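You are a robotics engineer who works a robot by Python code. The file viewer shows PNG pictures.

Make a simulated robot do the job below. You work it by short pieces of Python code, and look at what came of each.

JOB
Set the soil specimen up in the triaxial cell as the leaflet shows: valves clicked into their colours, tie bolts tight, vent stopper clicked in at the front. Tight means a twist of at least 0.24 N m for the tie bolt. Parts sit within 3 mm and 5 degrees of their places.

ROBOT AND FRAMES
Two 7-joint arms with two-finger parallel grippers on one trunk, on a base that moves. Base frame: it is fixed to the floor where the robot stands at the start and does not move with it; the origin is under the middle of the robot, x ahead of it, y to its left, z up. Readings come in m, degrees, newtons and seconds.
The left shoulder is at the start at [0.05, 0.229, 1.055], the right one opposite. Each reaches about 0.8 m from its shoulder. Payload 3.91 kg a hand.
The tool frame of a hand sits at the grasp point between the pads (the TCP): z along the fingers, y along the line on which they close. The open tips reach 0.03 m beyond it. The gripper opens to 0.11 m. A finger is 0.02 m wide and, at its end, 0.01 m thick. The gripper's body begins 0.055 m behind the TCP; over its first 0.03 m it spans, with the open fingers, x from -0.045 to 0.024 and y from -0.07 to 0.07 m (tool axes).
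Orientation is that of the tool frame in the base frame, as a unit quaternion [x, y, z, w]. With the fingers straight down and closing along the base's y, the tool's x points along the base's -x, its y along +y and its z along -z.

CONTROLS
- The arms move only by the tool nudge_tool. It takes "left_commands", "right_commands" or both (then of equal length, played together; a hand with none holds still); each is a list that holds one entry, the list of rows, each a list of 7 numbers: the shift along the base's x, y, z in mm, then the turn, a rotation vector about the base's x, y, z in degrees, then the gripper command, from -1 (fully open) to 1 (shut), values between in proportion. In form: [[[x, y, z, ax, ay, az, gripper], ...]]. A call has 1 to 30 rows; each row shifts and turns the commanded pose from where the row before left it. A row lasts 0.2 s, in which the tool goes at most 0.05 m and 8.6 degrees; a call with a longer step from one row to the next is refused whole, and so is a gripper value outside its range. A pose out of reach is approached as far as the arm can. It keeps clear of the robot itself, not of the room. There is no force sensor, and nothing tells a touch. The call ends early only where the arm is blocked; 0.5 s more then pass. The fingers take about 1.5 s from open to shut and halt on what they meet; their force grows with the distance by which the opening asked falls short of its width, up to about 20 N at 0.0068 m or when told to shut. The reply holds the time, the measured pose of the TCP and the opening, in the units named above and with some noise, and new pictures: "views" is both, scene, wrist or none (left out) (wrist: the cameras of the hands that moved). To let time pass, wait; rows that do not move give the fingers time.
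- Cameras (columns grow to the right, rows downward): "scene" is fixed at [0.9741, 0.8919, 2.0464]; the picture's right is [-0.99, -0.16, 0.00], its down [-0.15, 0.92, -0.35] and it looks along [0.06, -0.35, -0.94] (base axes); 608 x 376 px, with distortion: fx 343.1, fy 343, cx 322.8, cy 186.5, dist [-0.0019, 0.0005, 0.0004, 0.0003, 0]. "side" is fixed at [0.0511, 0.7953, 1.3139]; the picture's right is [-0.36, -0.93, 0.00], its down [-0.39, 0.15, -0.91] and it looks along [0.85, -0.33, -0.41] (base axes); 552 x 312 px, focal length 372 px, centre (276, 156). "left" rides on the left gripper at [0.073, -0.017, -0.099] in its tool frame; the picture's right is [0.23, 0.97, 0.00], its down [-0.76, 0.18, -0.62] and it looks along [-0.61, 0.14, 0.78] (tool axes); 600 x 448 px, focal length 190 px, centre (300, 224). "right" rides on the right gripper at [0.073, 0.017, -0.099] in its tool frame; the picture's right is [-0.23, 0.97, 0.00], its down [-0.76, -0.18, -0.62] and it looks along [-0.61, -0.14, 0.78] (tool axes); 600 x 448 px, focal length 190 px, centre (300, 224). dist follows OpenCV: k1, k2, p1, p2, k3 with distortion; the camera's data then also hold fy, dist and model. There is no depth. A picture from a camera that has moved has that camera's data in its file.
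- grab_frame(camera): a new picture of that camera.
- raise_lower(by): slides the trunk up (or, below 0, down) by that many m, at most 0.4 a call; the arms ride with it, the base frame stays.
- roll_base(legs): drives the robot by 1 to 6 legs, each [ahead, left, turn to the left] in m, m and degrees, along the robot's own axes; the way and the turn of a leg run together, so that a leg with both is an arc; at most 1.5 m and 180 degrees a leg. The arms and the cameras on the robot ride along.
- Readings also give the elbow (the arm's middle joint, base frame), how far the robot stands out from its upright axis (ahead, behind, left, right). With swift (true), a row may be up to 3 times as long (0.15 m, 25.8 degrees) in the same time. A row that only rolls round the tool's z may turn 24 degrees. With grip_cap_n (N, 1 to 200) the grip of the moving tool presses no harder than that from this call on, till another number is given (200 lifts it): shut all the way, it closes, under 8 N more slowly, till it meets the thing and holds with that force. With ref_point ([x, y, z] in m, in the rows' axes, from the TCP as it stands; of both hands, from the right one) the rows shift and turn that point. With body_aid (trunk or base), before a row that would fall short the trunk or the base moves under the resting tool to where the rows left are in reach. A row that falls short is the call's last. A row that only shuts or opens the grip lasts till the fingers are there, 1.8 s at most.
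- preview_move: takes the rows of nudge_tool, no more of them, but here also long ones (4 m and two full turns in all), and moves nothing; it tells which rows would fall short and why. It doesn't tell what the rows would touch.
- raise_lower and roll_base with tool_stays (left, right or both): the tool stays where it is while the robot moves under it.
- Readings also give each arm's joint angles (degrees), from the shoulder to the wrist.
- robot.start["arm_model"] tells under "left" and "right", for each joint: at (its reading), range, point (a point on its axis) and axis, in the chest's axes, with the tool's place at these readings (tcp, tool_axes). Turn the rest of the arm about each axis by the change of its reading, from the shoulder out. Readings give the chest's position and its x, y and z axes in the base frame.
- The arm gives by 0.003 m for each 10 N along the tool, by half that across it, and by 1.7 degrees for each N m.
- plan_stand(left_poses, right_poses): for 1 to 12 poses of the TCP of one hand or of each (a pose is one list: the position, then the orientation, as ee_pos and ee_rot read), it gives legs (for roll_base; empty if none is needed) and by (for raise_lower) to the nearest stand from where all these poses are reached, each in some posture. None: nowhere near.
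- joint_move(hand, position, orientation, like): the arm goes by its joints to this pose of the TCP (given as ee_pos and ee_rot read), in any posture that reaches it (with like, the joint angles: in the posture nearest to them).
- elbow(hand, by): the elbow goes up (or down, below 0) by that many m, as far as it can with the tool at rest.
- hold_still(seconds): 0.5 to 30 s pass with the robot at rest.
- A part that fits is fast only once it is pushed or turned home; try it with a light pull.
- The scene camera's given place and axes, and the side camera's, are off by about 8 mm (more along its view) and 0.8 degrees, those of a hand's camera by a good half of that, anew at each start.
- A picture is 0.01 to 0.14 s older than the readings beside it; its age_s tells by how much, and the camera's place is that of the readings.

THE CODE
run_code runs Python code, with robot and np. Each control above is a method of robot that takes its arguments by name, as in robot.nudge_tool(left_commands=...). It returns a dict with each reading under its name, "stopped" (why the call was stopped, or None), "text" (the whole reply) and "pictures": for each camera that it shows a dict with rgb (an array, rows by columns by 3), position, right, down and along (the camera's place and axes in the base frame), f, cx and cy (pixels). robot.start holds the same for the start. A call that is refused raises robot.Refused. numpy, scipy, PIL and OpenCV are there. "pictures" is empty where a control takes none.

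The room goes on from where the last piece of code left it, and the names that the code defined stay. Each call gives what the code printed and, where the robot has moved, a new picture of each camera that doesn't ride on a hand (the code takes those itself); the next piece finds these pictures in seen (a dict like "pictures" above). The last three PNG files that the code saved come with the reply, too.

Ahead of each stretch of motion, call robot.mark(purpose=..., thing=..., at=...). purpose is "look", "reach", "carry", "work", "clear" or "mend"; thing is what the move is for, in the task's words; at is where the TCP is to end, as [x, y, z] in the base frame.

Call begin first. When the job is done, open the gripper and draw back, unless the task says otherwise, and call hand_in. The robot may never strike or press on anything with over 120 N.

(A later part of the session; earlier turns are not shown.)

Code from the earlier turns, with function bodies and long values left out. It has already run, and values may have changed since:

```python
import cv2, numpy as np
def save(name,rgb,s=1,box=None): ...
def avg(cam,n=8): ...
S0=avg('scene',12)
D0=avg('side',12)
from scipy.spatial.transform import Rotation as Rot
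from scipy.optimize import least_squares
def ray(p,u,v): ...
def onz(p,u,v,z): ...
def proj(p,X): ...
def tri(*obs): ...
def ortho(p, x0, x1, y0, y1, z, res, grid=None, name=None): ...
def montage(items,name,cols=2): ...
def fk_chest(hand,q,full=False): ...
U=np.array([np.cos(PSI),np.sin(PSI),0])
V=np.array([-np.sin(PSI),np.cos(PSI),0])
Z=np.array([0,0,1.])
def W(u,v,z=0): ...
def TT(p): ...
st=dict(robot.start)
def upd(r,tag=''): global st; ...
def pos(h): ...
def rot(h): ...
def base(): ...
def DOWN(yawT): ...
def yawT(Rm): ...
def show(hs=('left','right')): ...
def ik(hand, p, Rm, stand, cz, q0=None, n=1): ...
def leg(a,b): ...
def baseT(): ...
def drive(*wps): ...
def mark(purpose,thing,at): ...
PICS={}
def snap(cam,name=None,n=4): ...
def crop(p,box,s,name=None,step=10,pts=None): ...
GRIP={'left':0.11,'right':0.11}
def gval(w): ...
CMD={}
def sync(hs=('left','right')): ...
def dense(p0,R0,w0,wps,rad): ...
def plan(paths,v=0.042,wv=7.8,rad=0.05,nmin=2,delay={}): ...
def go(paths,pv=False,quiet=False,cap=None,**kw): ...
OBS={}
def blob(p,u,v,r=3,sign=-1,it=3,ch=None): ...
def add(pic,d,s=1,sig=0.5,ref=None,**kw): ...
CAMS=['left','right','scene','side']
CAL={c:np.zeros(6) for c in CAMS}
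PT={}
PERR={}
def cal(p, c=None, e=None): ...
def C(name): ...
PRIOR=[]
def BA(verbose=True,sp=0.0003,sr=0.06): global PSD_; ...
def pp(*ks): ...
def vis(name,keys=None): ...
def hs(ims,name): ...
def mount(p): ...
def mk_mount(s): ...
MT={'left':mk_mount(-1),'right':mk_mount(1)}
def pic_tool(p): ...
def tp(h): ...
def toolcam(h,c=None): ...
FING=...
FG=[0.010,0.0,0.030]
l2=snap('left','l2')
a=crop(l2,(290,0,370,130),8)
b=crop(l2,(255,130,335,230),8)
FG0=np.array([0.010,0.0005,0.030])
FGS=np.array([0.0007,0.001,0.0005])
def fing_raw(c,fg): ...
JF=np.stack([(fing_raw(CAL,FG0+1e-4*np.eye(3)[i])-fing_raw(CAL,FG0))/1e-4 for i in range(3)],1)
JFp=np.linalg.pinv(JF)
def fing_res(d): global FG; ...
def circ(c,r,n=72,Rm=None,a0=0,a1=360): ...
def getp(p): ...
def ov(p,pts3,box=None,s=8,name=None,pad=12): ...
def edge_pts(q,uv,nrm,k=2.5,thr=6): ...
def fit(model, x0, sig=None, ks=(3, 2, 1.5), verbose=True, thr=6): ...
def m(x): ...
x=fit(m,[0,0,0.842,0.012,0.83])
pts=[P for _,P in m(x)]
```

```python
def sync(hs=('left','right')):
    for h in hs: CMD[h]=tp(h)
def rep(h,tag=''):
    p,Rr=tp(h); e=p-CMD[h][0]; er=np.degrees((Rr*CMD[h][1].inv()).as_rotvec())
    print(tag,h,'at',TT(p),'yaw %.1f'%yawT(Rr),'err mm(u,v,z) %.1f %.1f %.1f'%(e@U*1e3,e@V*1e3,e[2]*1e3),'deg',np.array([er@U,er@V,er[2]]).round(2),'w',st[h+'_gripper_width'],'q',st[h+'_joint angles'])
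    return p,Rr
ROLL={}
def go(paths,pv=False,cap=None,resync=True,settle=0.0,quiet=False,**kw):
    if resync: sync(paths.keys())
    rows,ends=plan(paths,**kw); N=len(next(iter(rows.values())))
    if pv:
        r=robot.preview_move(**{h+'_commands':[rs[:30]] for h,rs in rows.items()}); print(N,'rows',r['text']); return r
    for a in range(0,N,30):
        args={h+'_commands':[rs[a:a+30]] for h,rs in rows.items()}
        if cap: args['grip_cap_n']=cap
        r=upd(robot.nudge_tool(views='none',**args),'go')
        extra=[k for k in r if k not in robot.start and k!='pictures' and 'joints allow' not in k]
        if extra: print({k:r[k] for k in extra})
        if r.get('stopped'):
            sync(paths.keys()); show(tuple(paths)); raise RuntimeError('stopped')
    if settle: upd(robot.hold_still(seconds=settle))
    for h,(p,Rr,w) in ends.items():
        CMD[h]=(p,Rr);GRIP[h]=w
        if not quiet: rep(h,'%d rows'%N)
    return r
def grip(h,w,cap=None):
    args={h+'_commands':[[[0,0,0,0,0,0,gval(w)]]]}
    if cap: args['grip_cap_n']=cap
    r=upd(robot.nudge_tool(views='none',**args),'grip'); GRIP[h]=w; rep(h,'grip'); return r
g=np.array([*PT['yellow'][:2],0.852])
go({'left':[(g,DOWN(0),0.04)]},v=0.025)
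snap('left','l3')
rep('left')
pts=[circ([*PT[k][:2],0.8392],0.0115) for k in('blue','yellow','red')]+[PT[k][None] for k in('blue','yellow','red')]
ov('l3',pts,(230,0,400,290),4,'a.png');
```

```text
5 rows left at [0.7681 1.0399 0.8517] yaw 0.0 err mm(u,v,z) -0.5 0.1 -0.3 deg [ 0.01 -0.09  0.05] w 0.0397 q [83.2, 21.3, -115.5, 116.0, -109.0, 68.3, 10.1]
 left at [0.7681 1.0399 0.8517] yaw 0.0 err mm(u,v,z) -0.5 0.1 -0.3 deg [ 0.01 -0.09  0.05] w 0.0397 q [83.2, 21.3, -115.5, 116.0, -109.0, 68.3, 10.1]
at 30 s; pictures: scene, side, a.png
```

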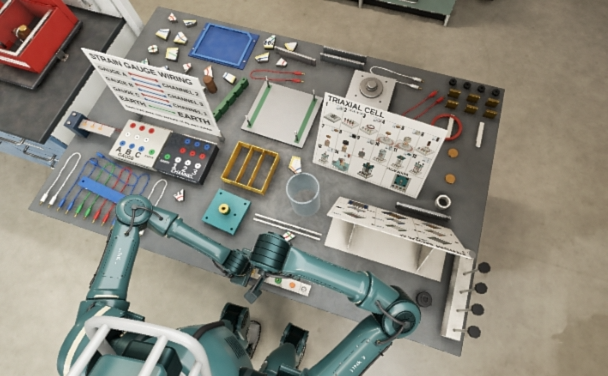

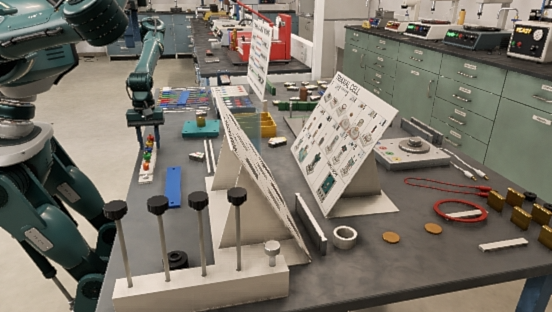

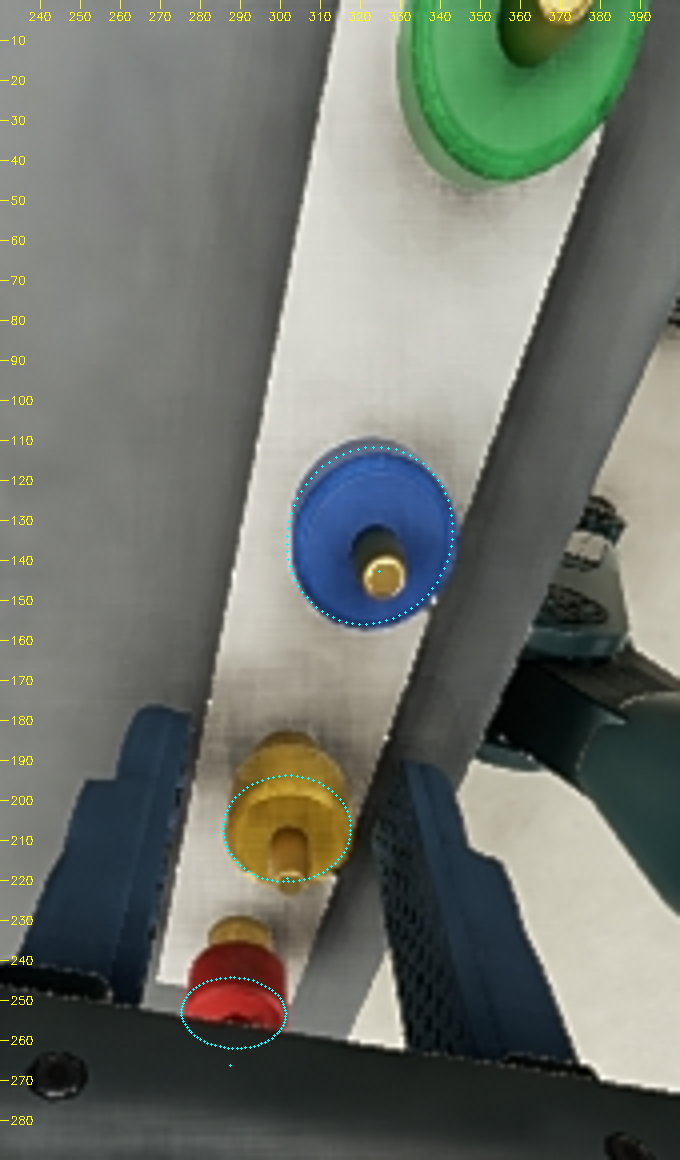

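```python
l3=PICS['l3']
hs([crop(l3,(300,105,350,165),12),crop(l3,(265,170,345,250),10)],'a.png')
```

```text
at 30 s; pictures: a.png
```

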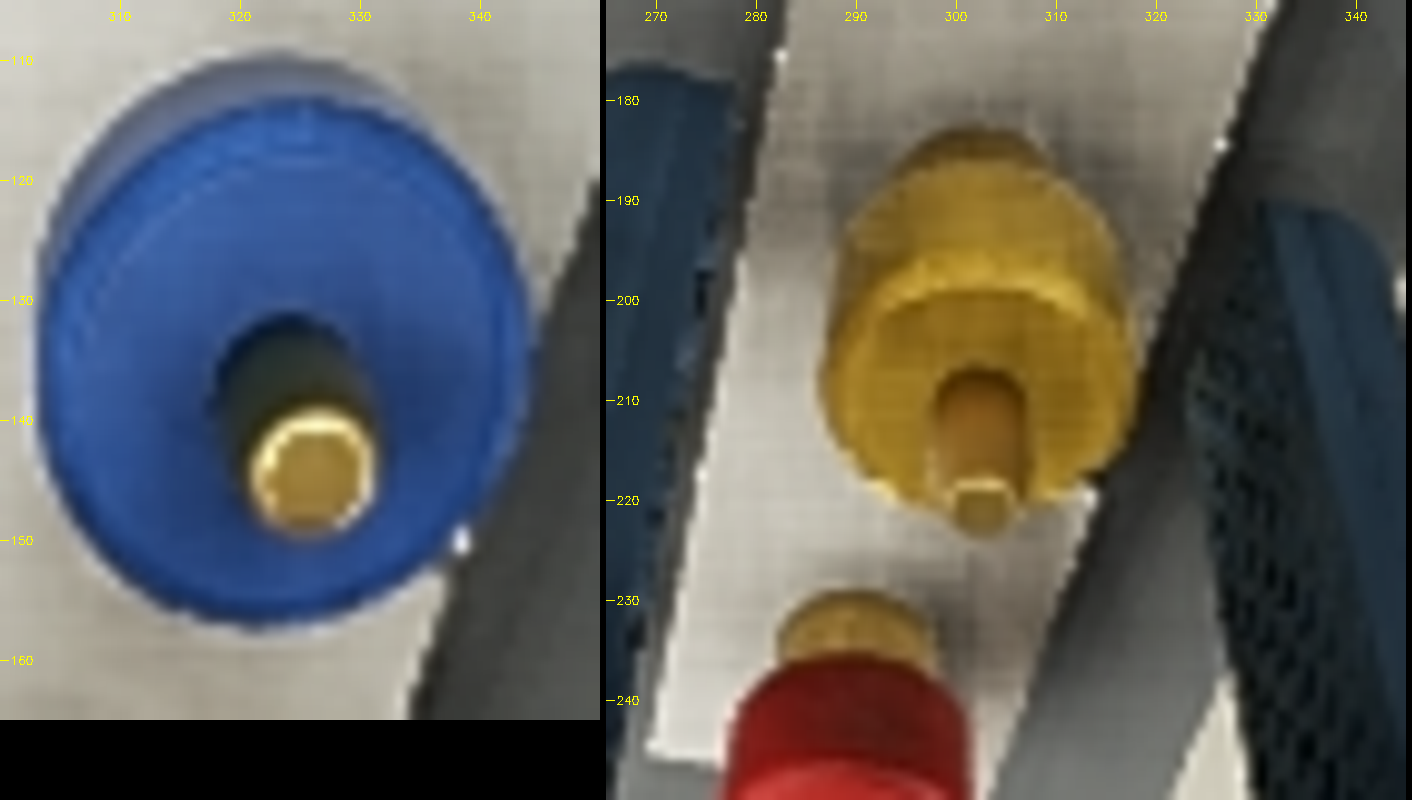

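```python
add('l3',{'blue':(300+312/12,105+474/12),'yellow':(265+(982-606)/10,170+510/10),'stripSE':(265+(645-606)/10,170+752/10)},1,0.25)
BA(sp=0.0002,sr=0.03); pp('green','blue','yellow','red','stripNE')
d=PT['yellow']-tp('left')[0]; print('valve tip from TCP',d@U,d@V,d[2])
if abs(d@U)<0.002 and abs(d@V)<0.0015:
    grip('left',0.0); snap('left','l4')
    mark('carry','yellow valve',W(0.49+0.025,0.30,0.88))
    p=tp('left')[0]
    go({'left':[(p+Z*0.035,)]},v=0.02); snap('left','l5'); snap('side','D2')
    hs([crop(PICS['l4'],(265,160,345,250),7),crop(PICS['l5'],(265,160,345,250),7),crop(PICS['D2'],(125,100,175,160),10)],'a.png')
```

```text
cost/dof 0.7497565667089269
left [-1.7 -0.3 -3. ] [-0.56  0.12 -0.05] +- [0.2 0.4 0.8] [0.08 0.06 0.06]
right [ 3.3 -4.2  3.2] [ 0.01 -0.25  0.3 ] +- [0.3 0.4 0.8] [0.11 0.06 0.06]
scene [ 4.4 -5.9 12.7] [-0.19 -1.2   0.15] +- [3.4 4.1 1.5] [0.18 0.15 0.06]
side [-11.1   4.3   0.9] [-0.05  0.05 -0.35] +- [2.1 2.8 1.9] [0.16 0.11 0.15]
big: [(('l2', 'stripSE'), array([-0.4, -0.7])), (('r1', 'yellow'), array([0.8, 0. ]))]
green [0.6683 1.0397 0.8543] +- [0.4 0.3 0.9]
blue [0.7185 1.0398 0.8543] +- [0.4 0.3 0.9]
yellow [0.7684 1.04   0.8543] +- [0.5 0.2 0.9]
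red [0.8182 1.0399 0.8544] +- [0.5 0.3 0.9]
stripNE [0.8394 1.0586 0.8138] +- [0.6 0.4 1.1]
valve tip from TCP 0.00027264131091617937 0.00012150991863498475 0.0026238671541984893
grip left at [0.7681 1.0398 0.8517] yaw 0.1 err mm(u,v,z) -0.5 0.1 -0.3 deg [-0.01 -0.08  0.05] w 0.0219 q [83.2, 21.3, -115.5, 116.0, -109.0, 68.3, 10.1]
4 rows left at [0.7685 1.0402 0.8868] yaw 0.1 err mm(u,v,z) 0.4 0.3 0.1 deg [ 0.03 -0.03  0.03] w 0.0219 q [87.6, 22.3, -113.2, 119.4, -104.3, 70.5, 10.4]
at 31 s; pictures: scene, side, a.png
```

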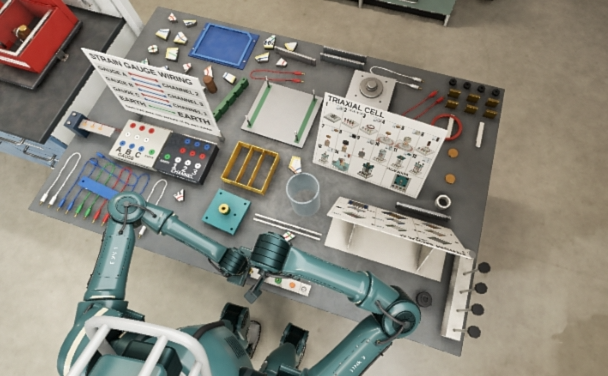

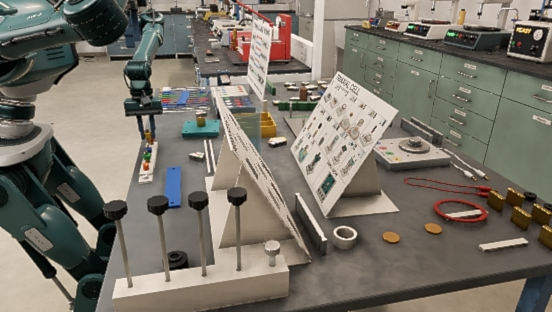

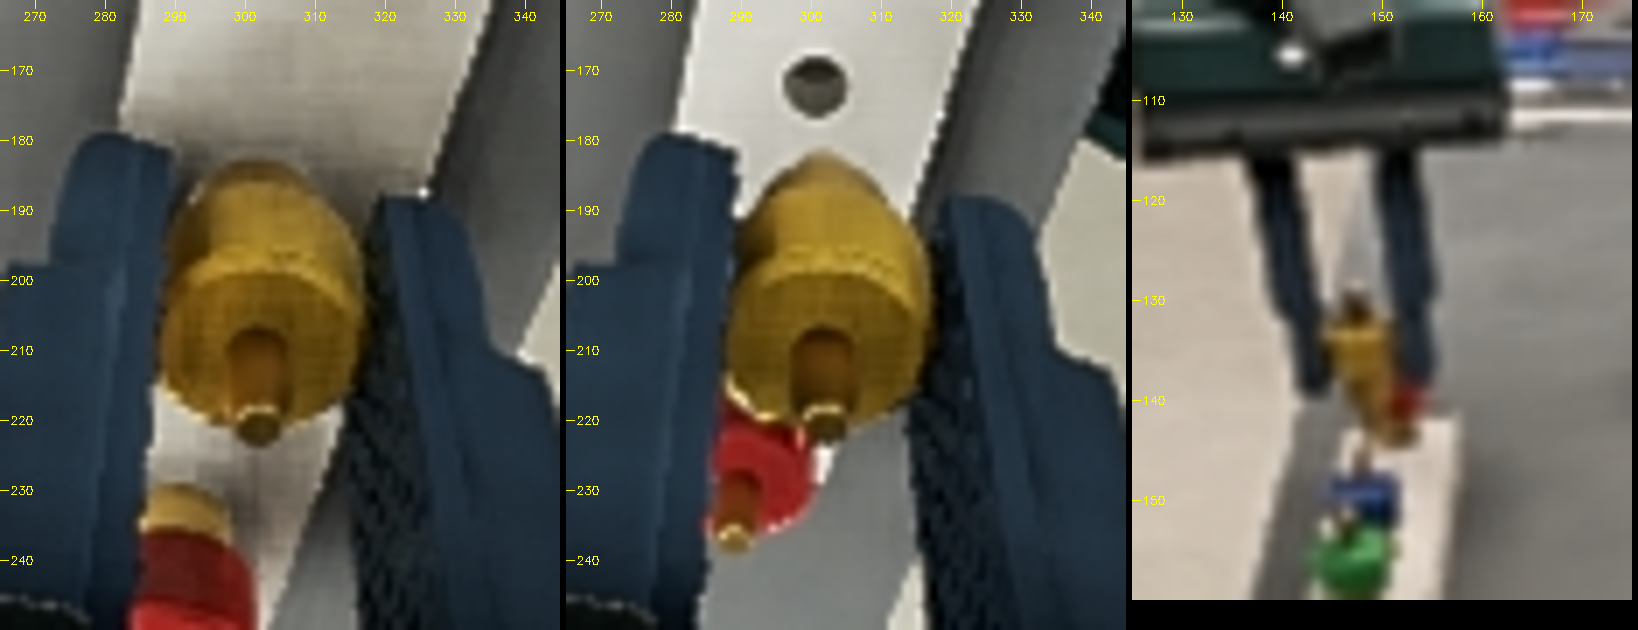

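```python
def rel(a,l,z,stand=None):
    b=baseT() if stand is None else stand; h=np.radians(b[2])
    return W(b[0]+a*np.cos(h)-l*np.sin(h),b[1]+a*np.sin(h)+l*np.cos(h),z)
add('l5',{'red':(265+(733-566)/7,160+537/7),'hy':(265+(815-566)/7,160+87/7)},1,0.3)
g=np.array([*PT['blue'][:2],0.852])
mark('reach','blue valve',g)
go({'left':[(W(0.80,1.04,0.96),),(rel(0.33,0.24,1.13),)],'right':[(g+Z*0.075,DOWN(180),0.045)]},delay={'right':4},settle=0.5)
snap('right','r2')
pts=[circ([*PT[k][:2],0.8402],0.0115) for k in('blue','green','red')]+[PT[k][None] for k in('blue','green','red')]
save('b.png',PICS['r2']['rgb'],2)
hs([ov('r2',pts,(240,0,330,130),8),ov('r2',pts,(255,130,350,240),8)],'a.png')
```

```text
18 rows left at [0.9591 1.0229 1.1321] yaw 0.1 err mm(u,v,z) -0.4 0.3 2.1 deg [ 0.02 -0.   -0.03] w 0.0219 q [118.0, 64.2, -95.5, 127.9, -68.3, 98.2, -25.0]
18 rows right at [0.7176 1.0413 0.9266] yaw 179.9 err mm(u,v,z) -0.8 1.5 -0.4 deg [ 0.14  0.01 -0.08] w 0.0445 q [86.7, 15.3, -103.6, 115.4, -99.2, 78.4, 11.2]
at 36 s; pictures: scene, side, b.png, a.png
```

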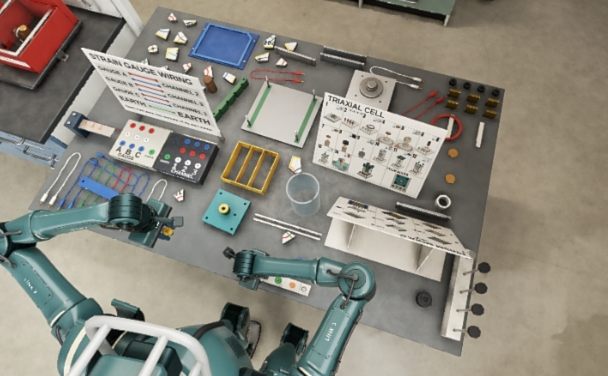

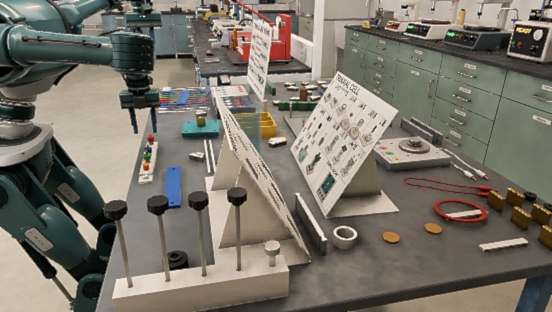

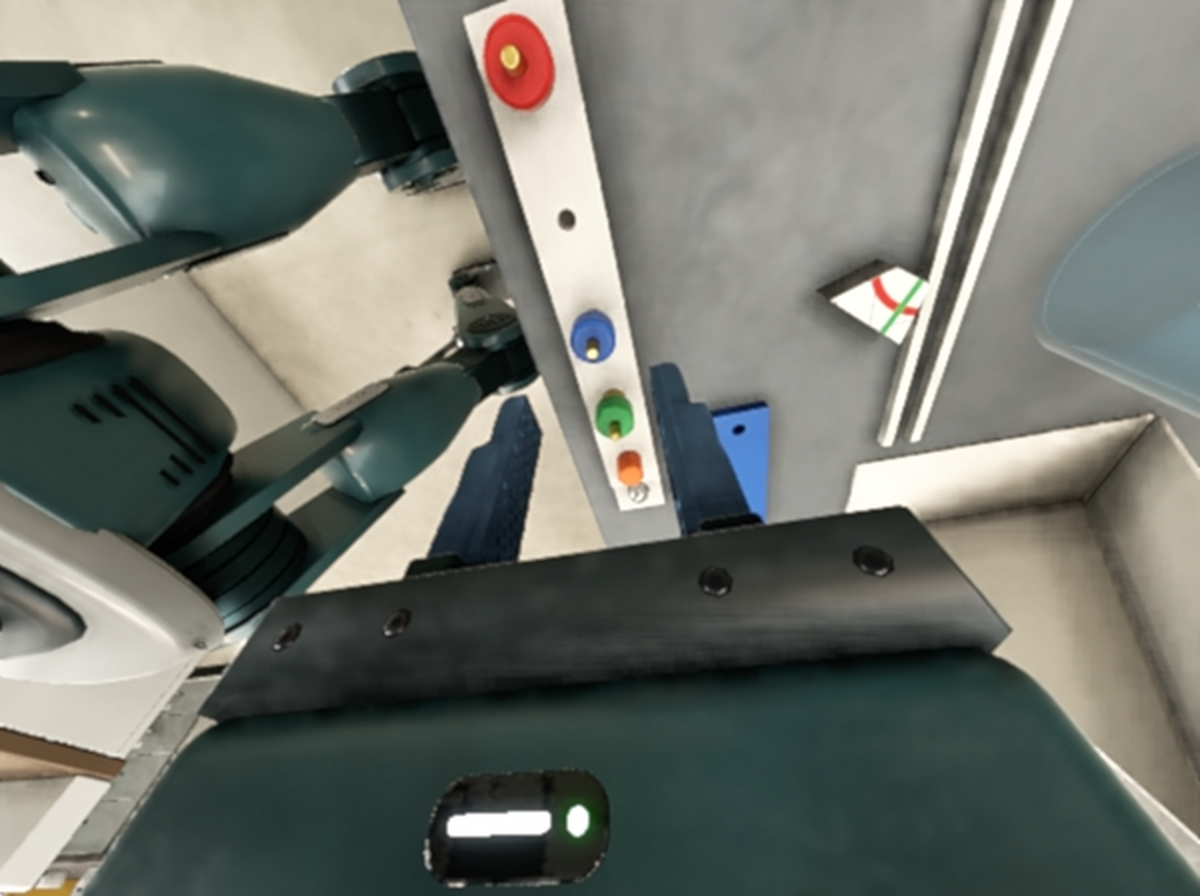

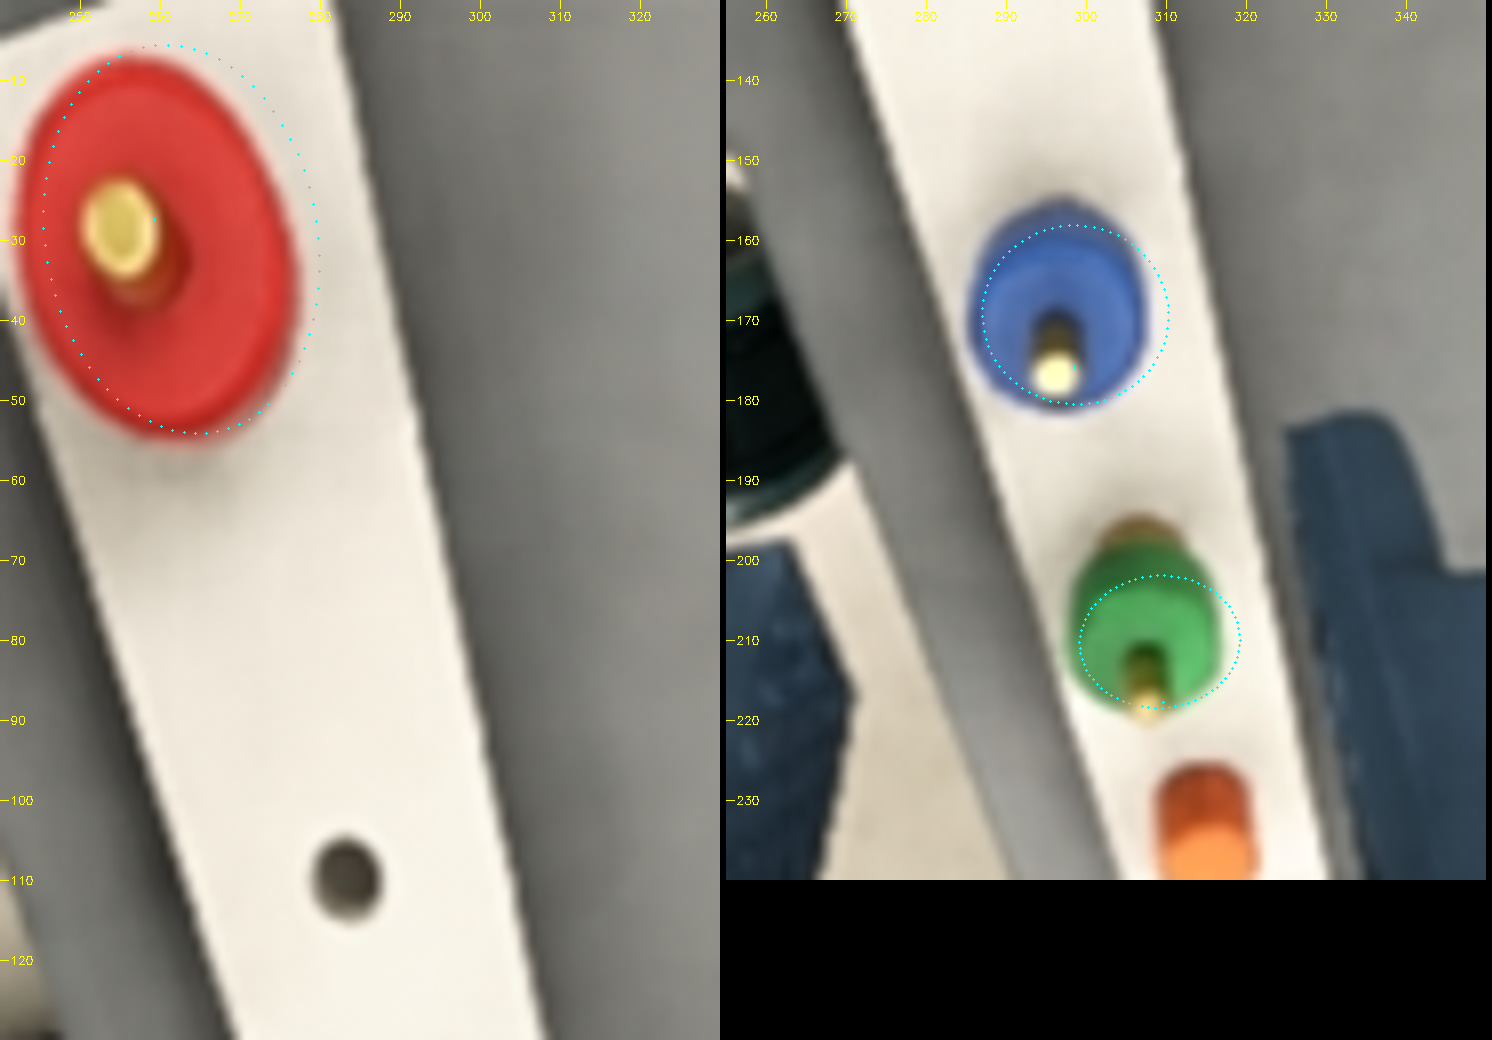

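```python
add('r2',{'red':(240+121/8,228/8),'hy':(240+347/8,880/8),'blue':(255+(1056-726)/8,130+373/8),'green':(255+(1148-726)/8,130+708/8)},1,0.3)
add('r2',{'bE':(739,429)},2,0.25,4)
add('r2',{'stripNE':(462,15),'stripNW':(620,511),'stripSW':(664,504)},2,0.5)
FING['right']+=[(1,-1,.0445,255+(793-726)/8,130+539/8),(-1,-1,.0445,255+(858-726)/8,130+694/8),(1,1,.0445,255+(1283-726)/8,130+428/8)]
FING['left']+=[(1,-1,.0397,265+(738-606)/10,170+80/10),(1,1,.0397,265+(1258-606)/10,170+198/10)]
BA(sp=0.0002,sr=0.03); pp('green','blue','yellow','red','hy','stripNE'); print(FG,fing_res({'_cal':CAL}).round(1))
for k,e in PERR.items(): print(k,(e[:3]*1e3).round(2),np.degrees(e[3:]).round(3))
```

```text
Traceback (most recent call last):
  File "code24", line 7, in <module>
    BA(sp=0.0002,sr=0.03); pp('green','blue','yellow','red','hy','stripNE'); print(FG,fing_res({'_cal':CAL}).round(1))
    ~~^^^^^^^^^^^^^^^^^^^
  File "code12", line 64, in BA
    s=least_squares(res,x0,x_scale=0.001,method='lm' if len(x0)<400 else 'trf',max_nfev=20000 if len(x0)<400 else 15); x=s.x
  File "code12", line 62, in res
    for f in PRIOR: out.append(np.ravel(f(d)))
                                        ~^^^
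  File "code18", line 13, in fing_res
    r=fing_raw(d['_cal'],FG0); FG=FG0-JFp@r; return fing_raw(d['_cal'],FG)
                                      ~~~^~
ValueError: matmul: Input operand 1 has a mismatch in its core dimension 0, with gufunc signature (n?,k),(k,m?)->(n?,m?) (size 35 is different from 25)
at 36 s; pictures: none, as the robot has not moved
```

```python
def refing():
    global JFp
    JF=np.stack([(fing_raw(CAL,FG0+1e-4*np.eye(3)[i])-fing_raw(CAL,FG0))/1e-4 for i in range(3)],1);JFp=np.linalg.pinv(JF)
refing()
BA(sp=0.0002,sr=0.03); pp('green','blue','yellow','red','hy','stripNE'); print(FG,fing_res({'_cal':CAL}).round(1))
for k,e in PERR.items(): print(k,(e[:3]*1e3).round(2),np.degrees(e[3:]).round(3))
```

```text
cost/dof 0.9657585607184193
left [-1.5  0.1 -3.1] [-0.49  0.12  0.  ] +- [0.2 0.4 0.6] [0.07 0.06 0.06]
right [ 3.7 -4.3  3.2] [ 0.1  -0.29  0.37] +- [0.2 0.4 0.6] [0.08 0.05 0.06]
scene [ 3.5 -4.4 12.5] [-0.15 -1.18  0.19] +- [3.3 4.1 1.4] [0.18 0.14 0.06]
side [-12.4   4.9   0.4] [-0.02  0.08 -0.3 ] +- [2.1 2.6 1.8] [0.16 0.11 0.14]
big: [(('l2', 'stripSE'), array([-0.5, -0.6])), (('r1', 'yellow'), array([0.8, 0. ]))]
green [0.6683 1.0403 0.8542] +- [0.3 0.2 0.7]
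blue [0.7186 1.0404 0.8542] +- [0.2 0.2 0.7]
yellow [0.7687 1.0405 0.8542] +- [0.3 0.2 0.7]
red [0.8185 1.0407 0.8542] +- [0.3 0.2 0.7]
hy [0.7686 1.0405 0.8153] +- [0.3 0.3 1.1]
stripNE [0.8395 1.0593 0.8138] +- [0.4 0.3 0.9]
[0.0096 0.0007 0.0299] [-0.1  0.7 -0.9 -0.2 -0.2  1.7 -1.5 -0.2 -1.9 -0.9  0.6 -1.2 -0.8 -3.  -1.1  0.7 -0.4 -0.5  0.1  0.6 -1.   0.4 -1.4  0.2 -0.7  1.  -0.8 -1.1 -0.3  0.4 -1.7
  0.2 -0.6  0.2 -0.3]
l0 [-0.04  0.06 -0.01] [0.011 0.007 0.004]
l1 [-0.09 -0.03  0.03] [-0.002  0.015 -0.006]
r0 [ 0.05 -0.04  0.03] [-0.006 -0.01  -0.006]
r1 [-0.04  0.07  0.02] [0.014 0.013 0.012]
l2 [ 0.28  0.41 -0.01] [ 0.029 -0.015  0.005]
l3 [-0.15 -0.02 -0.02] [-0.002  0.001  0.002]
l5 [0.1  0.3  0.09] [ 0.018 -0.009  0.012]
r2 [-0.1  -0.75 -0.12] [-0.055  0.006  0.01 ]
at 36 s; pictures: none, as the robot has not moved
```

```python
BA(False,sp=0.0007,sr=0.05); print({c:((CAL[c][:3]*1e3).round(1),np.degrees(CAL[c][3:]).round(2)) for c in CAMS},FG)
def C0(name): return cal(PICS[name])
X=onz(C0('r2'),*OBS[('r2','blue')][:2],PT['blue'][2]); print(TT(X))
g=np.array([*X[:2],0.852])
go({'right':[(g,DOWN(180),0.038)]},v=0.025)
snap('right','r3')
pts=[circ([*X[:2],0.8402],0.0115),X[None]]
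ov(C0('r3'),pts,(255,165,345,260),10,'a.png');
```

```text
{'left': (array([-1.7,  0.2, -3.4]), array([-0.43,  0.15, -0.06])), 'right': (array([ 3.4, -4.4,  3.2]), array([ 0.03, -0.27,  0.3 ])), 'scene': (array([ 4.8, -5.6, 12.2]), array([-0.19, -1.23,  0.14])), 'side': (array([-11.1,   4.3,   0.5]), array([-0.07,  0.04, -0.31]))} [0.0096 0.0008 0.0299]
[0.7183 1.042  0.8541]
5 rows right at [0.7195 1.0396 0.8516] yaw 179.8 err mm(u,v,z) 1.2 -2.3 -0.4 deg [-0.25 -0.03 -0.16] w 0.0385 q [78.9, 13.4, -110.2, 109.5, -108.8, 72.8, 10.8]
at 38 s; pictures: scene, side, a.png
```

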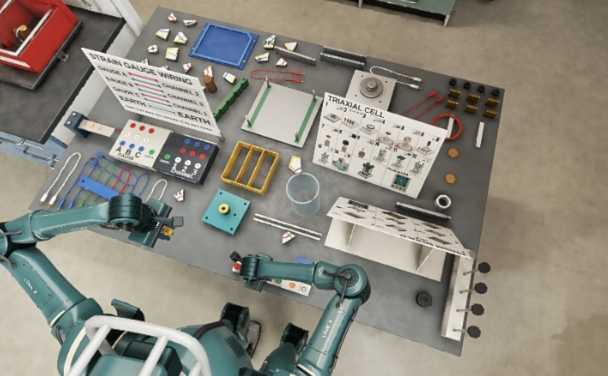

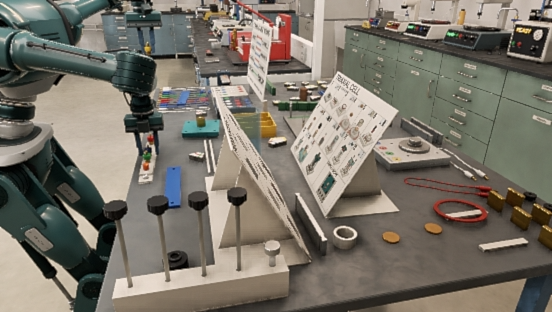

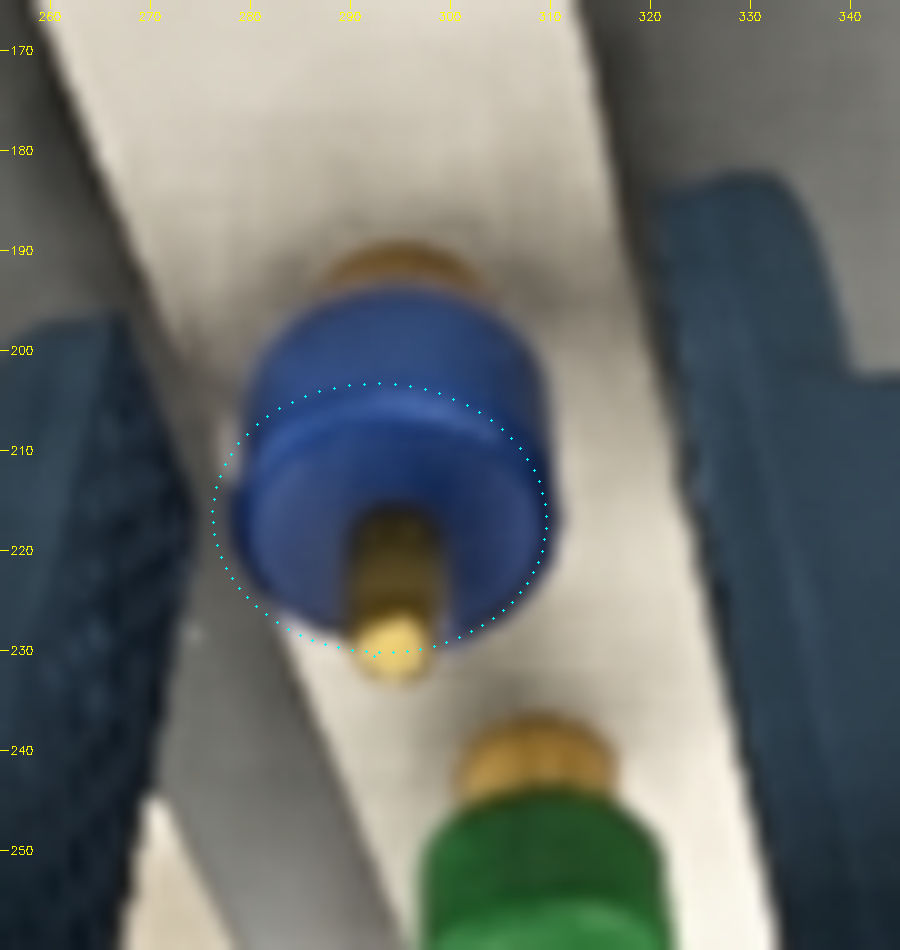

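```python
add('r3',{'blue':(255+393/10,165+652/10)},1,0.3)
X=onz(C0('r3'),*OBS[('r3','blue')][:2],PT['blue'][2]); print(TT(X)); rep('right')
go({'right':[(np.array([*X[:2],0.852]),DOWN(180),0.028)]})
grip('right',0.0); snap('right','r4')
mark('carry','blue valve',W(0.64,0.30,0.88))
p=tp('right')[0]
go({'right':[(p+Z*0.035,)]},v=0.02); snap('right','r5')
hs([crop(PICS['r4'],(255,160,345,250),7),crop(PICS['r5'],(255,160,345,250),7)],'a.png')
```

```text
[0.7184 1.0407 0.8541]
 right at [0.7195 1.0396 0.8516] yaw 179.8 err mm(u,v,z) 1.2 -2.3 -0.4 deg [-0.25 -0.03 -0.16] w 0.0385 q [78.9, 13.4, -110.2, 109.5, -108.8, 72.8, 10.8]
2 rows right at [0.7182 1.0411 0.8513] yaw -179.7 err mm(u,v,z) -0.1 0.4 -0.7 deg [0.22 0.14 0.26] w 0.0276 q [79.0, 13.7, -110.3, 109.6, -108.3, 72.8, 10.0]
grip right at [0.7181 1.0412 0.8513] yaw -179.7 err mm(u,v,z) -0.3 0.5 -0.7 deg [0.22 0.15 0.26] w 0.0217 q [79.0, 13.7, -110.3, 109.6, -108.3, 72.8, 10.1]
4 rows right at [0.7173 1.041  0.8869] yaw -179.6 err mm(u,v,z) -0.8 -0.1 0.7 deg [-0.05  0.06  0.12] w 0.0217 q [82.4, 14.6, -107.1, 113.0, -104.4, 75.8, 10.6]
at 40 s; pictures: scene, side, a.png
```

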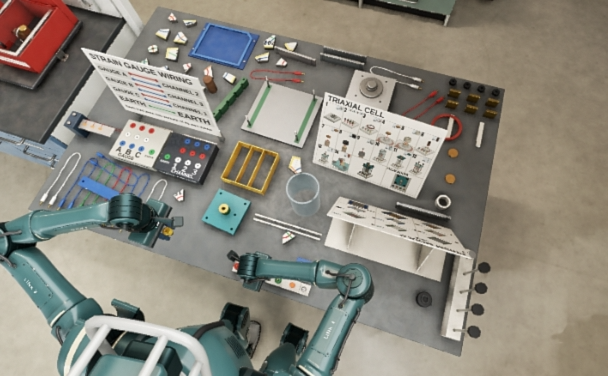

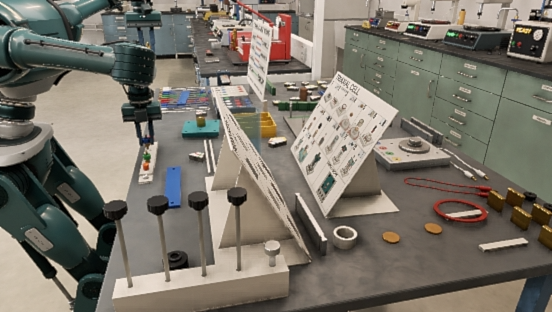

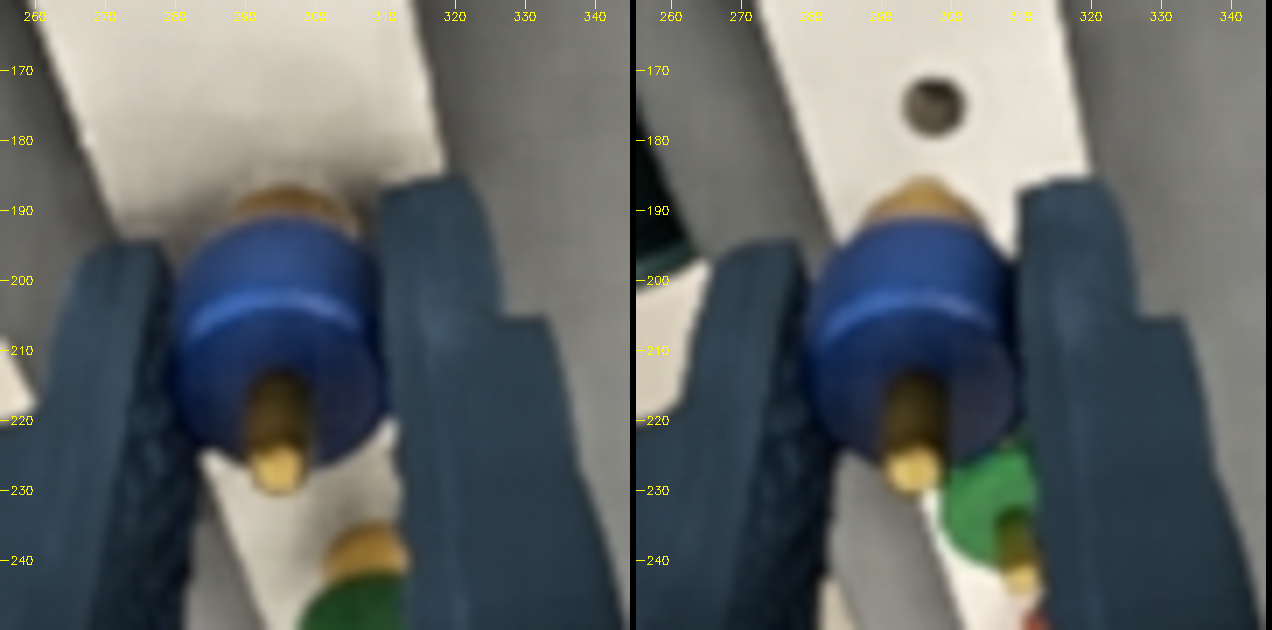

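```python
add('r5',{'hb':(255+(934-636)/7,160+106/7)},1,0.3)
go({'right':[(W(0.69,1.04,0.96),),(rel(0.33,-0.24,1.13),)]})
SOUTH=(0.575,-0.24,90)
NW1=(0.08,1.42,-90);NW2=(-0.33,1.01,0);SW1=(-0.33,0.07,0);SW2=(0.08,-0.34,90)
mark('carry','yellow and blue valves',W(0.515,0.30,0.88))
r=drive(NW1,NW2,SW1,SW2,SOUTH); print(r['text'][-120:])
snap('left','l6');snap('right','r6')
save('a.png',PICS['l6']['rgb'],2);save('b.png',PICS['r6']['rgb'],2)
```

```text
10 rows right at [0.4781 1.0247 1.1314] yaw -179.6 err mm(u,v,z) -1.4 -0.5 1.4 deg [-0.   -0.02  0.05] w 0.0217 q [109.7, 64.0, -86.7, 127.7, -70.0, 101.2, -24.7]
legs [[-0.0644, -0.6414, 0.3], [-0.0, -0.644, 90.0], [0.0, -0.94, 0.0], [0.0, -0.644, 90.0], [0.1, -0.495, 0.0]]
t=72.6 base T [ 0.5912 -0.2142] hd 91.1 chest z 1.2033
left T [0.3435 0.1119 1.1318] yaw -178.7 zaxis(u,v) -0.1 -0.1 w 0.0219 q [117.9, 64.2, -95.6, 127.9, -68.4, 98.1, -25.1] elb [ 0.0886 -0.0352  1.2765]
right T [0.8231 0.1205 1.13  ] yaw 1.5 zaxis(u,v) 0.0 -0.3 w 0.0217 q [109.6, 63.9, -86.7, 127.7, -70.0, 101.2, -24.7] elb [ 1.0846 -0.01    1.2577]
 1.2033]
chest axes: [[0.1295, 0.9916, -0.0004], [-0.9916, 0.1295, -0.0002], [-0.0002, 0.0004, 1.0]]
cut short: leg 2, 4
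at 73 s; pictures: scene, side, a.png, b.png
```

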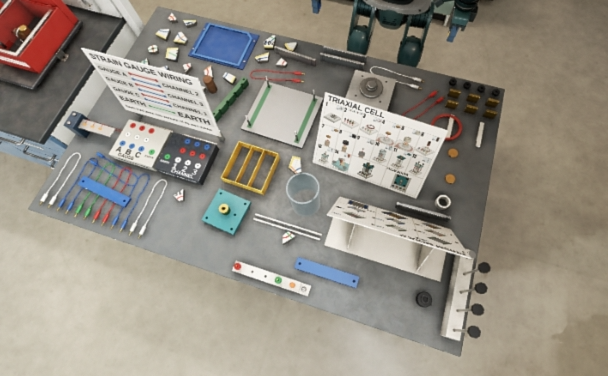

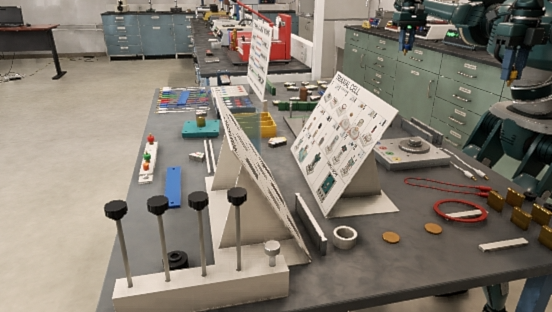

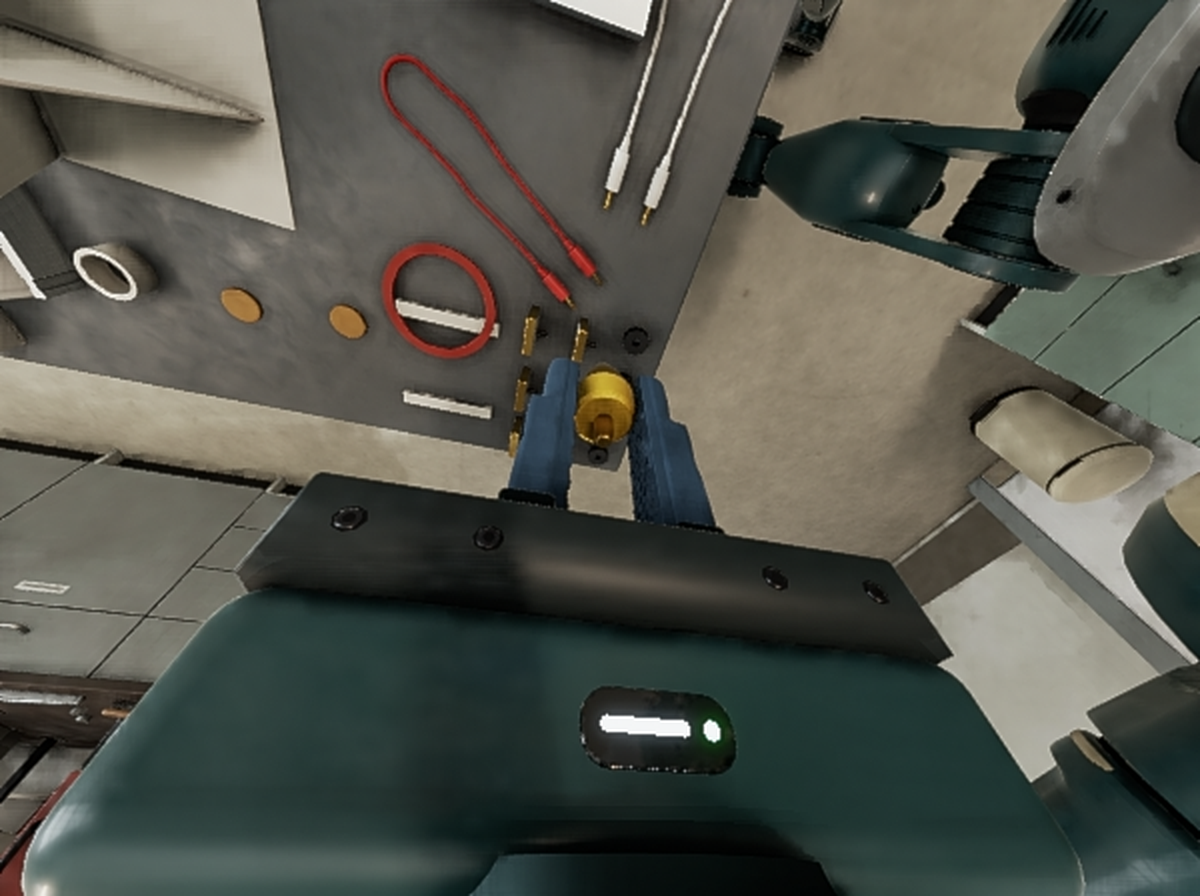

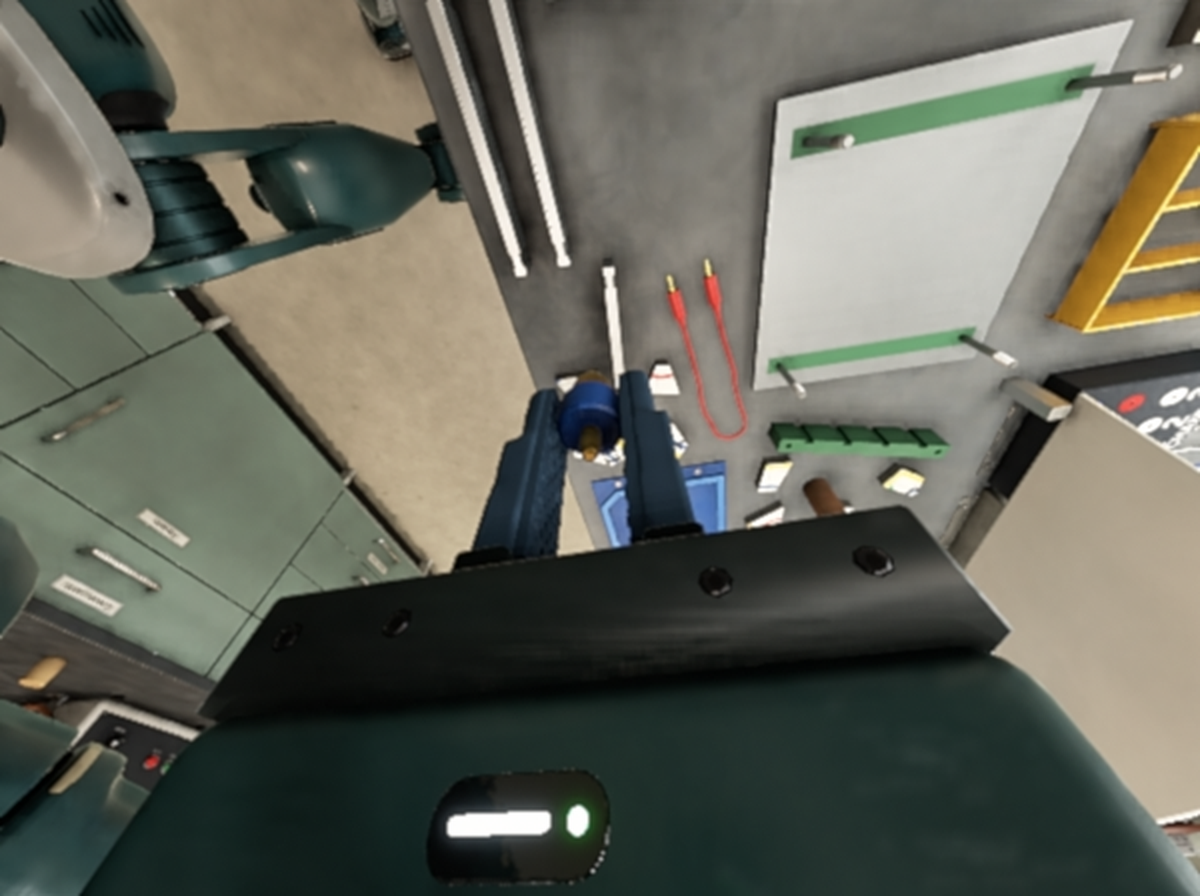

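```python
hs([crop(D0,(365,125,460,180),9),crop(S0,(340,62,405,118),9)],'a.png')
add('l6',{'stone1':(348,322),'stone2':(241,305),'n4':(637,340),'n1':(597,456),'sleeve top':(104,272),'tSW':(615,470)},2,0.5)
OBS.pop(('l6','tSW'))
BA(sp=0.0007,sr=0.05); pp('stone1','stone2','sleeve top','ped','leafTL','leafTR','leafBR')
```

```text
cost/dof 0.6796409557211424
left [-1.8  0.  -3.2] [-0.48  0.19 -0.08] +- [0.2 0.4 0.7] [0.1  0.07 0.07]
right [ 3.4 -4.4  3.4] [ 0.04 -0.25  0.3 ] +- [0.2 0.4 0.7] [0.12 0.07 0.07]
scene [ 5.8 -4.8 13.8] [-0.17 -1.3   0.13] +- [3.5 4.1 1.5] [0.18 0.15 0.07]
side [-11.3   4.    2.3] [-0.08  0.03 -0.27] +- [2.1 2.8 1.7] [0.16 0.11 0.15]
big: [(('D0', 'sleeve top'), array([-0.9,  1.3])), (('l2', 'stripSE'), array([-0.6, -0.6])), (('r1', 'yellow'), array([0.8, 0.1]))]
stone1 [0.1862 0.3714 0.8035] +- [0.9 0.8 1.4]
stone2 [0.1766 0.4837 0.8035] +- [0.8 0.9 1.4]
sleeve top [0.1895 0.5917 0.8225] +- [0.9 1.1 1.5]
ped [0.5746 0.1927 0.857 ] +- [2.6 3.2 3.5]
leafTL [0.6948 0.4277 1.0641] +- [2.3 2.4 2.8]
leafTR [0.276  0.4496 1.0632] +- [1.4 1.5 1.7]
leafBR [0.2811 0.5987 0.8024] +- [1.5 1.4 1.9]
at 73 s; pictures: a.png
```

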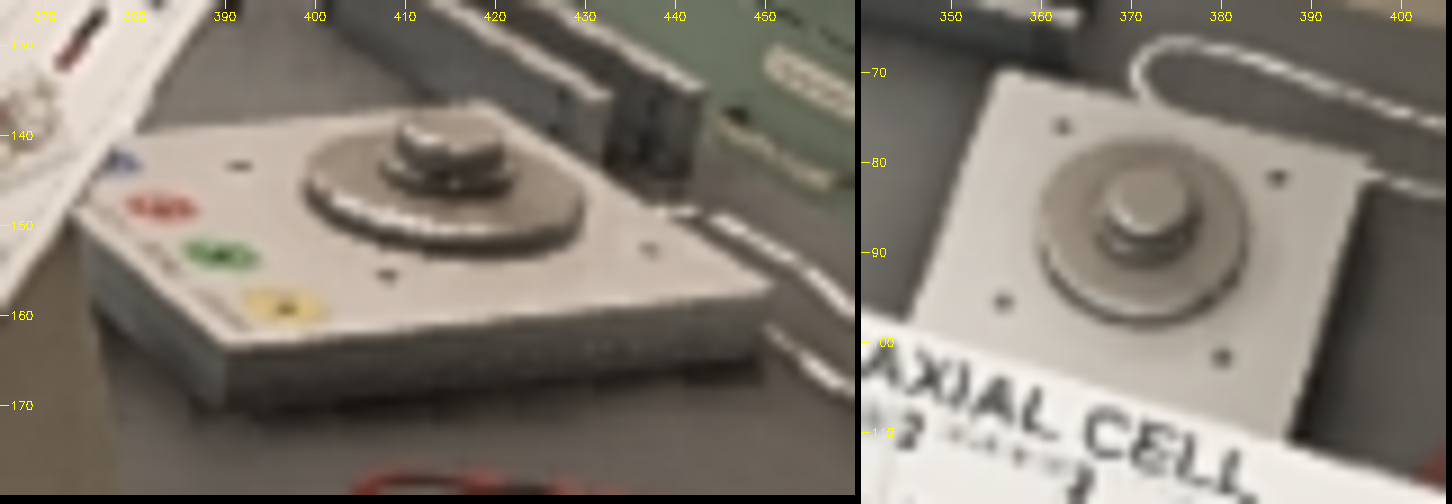

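```python
add('D0',{'hNE':(365+239/9,125+166/9),'hNW':(365+388/9,125+275/9),'hSW':(365+650/9,125+249/9),'cSW':(365+775/9,125+286/9),'cSE':(365+480/9,125+102/9)},1,0.35)
add('S0',{'hNE':(340+(1003-861)/9,62+301/9),'hNW':(340+(1222-861)/9,62+357/9),'hSW':(340+(1277-861)/9,62+178/9),'hSE':(340+(1063-861)/9,62+126/9),'cSW':(340+(1373-861)/9,62+157/9),'cSE':(340+(999-861)/9,62+70/9)},1,0.3)
add('l6',{'cSW':(644,36)},2,0.5)
BA(False,sp=0.0007,sr=0.05); pp('hNE','hNW','hSW','cSW','cSE')
zb=np.mean([PT[k][2] for k in('hNE','hNW','hSW')])
add('D0',{'Py':(365+286/9,125+308/9),'Pg':(365+221/9,125+255/9),'Pr':(365+162/9,125+208/9)},1,0.4)
for k in('Py','Pg','Pr'): print(k,TT(onz(C('D0'),*OBS[('D0',k)][:2],zb)))
print('Pb',TT(onz(C('D0'),365+108/9,125+163/9,zb)),'NW corner',TT(onz(C('D0'),365+226/9,125+349/9,zb)))
```

```text
hNE [0.6237 0.2421 0.8275] +- [1.4 1.8 2.5]
hNW [0.5194 0.2421 0.8283] +- [1.3 1.7 2.3]
hSW [0.5197 0.1386 0.8285] +- [1.4 2.  2.5]
cSW [0.4809 0.1154 0.8294] +- [0.9 1.  2.3]
cSE [0.6615 0.1175 0.8287] +- [1.5 2.2 2.7]
Py [0.5022 0.2909 0.8281]
Pg [0.5478 0.2908 0.8281]
Pr [0.5911 0.2911 0.8281]
Pb [0.6351 0.2906 0.8281] NW corner [0.4768 0.3271 0.8281]
at 73 s; pictures: none, as the robot has not moved
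```

```python
mark('carry','yellow valve',W(0.504,0.291,0.8655))
go({'left':[(W(0.504,0.291,0.95),DOWN(180))]},settle=0.5)
snap('left','l7'); save('a.png',PICS['l7']['rgb'],2); print(vis('l7'))
```

```text
9 rows left at [0.5051 0.2898 0.9489] yaw -179.7 err mm(u,v,z) 1.1 -1.2 -1.1 deg [ 0.05 -0.3   0.25] w 0.0219 q [92.2, 21.2, -104.7, 82.6, -86.0, 76.3, -30.0]
{'stone1': array([231.2417, 283.4042]), 'stone2': array([178.0631, 278.8889]), 'sleeve top': array([113.5526, 275.6135]), 'ped': array([424.8688, 116.8619]), 'leafBR': array([ 98.897 , 234.2056]), 'n1': array([348.6796, 326.3531]), 'n2': array([357.6148, 316.3763]), 'n3': array([368.0803, 304.582 ]), 'n4': array([380.3169, 289.8945]), 'tSW': array([354.2715, 327.6296]), 'hNE': array([391.0809,  28.7375]), 'hNW': array([343.916 , 153.2603]), 'hSW': array([422.4778, 172.871 ]), 'cSW': array([419.886 , 202.9364]), 'cSE': array([557.0683,  15.2487])}
at 75 s; pictures: scene, side, a.png
```

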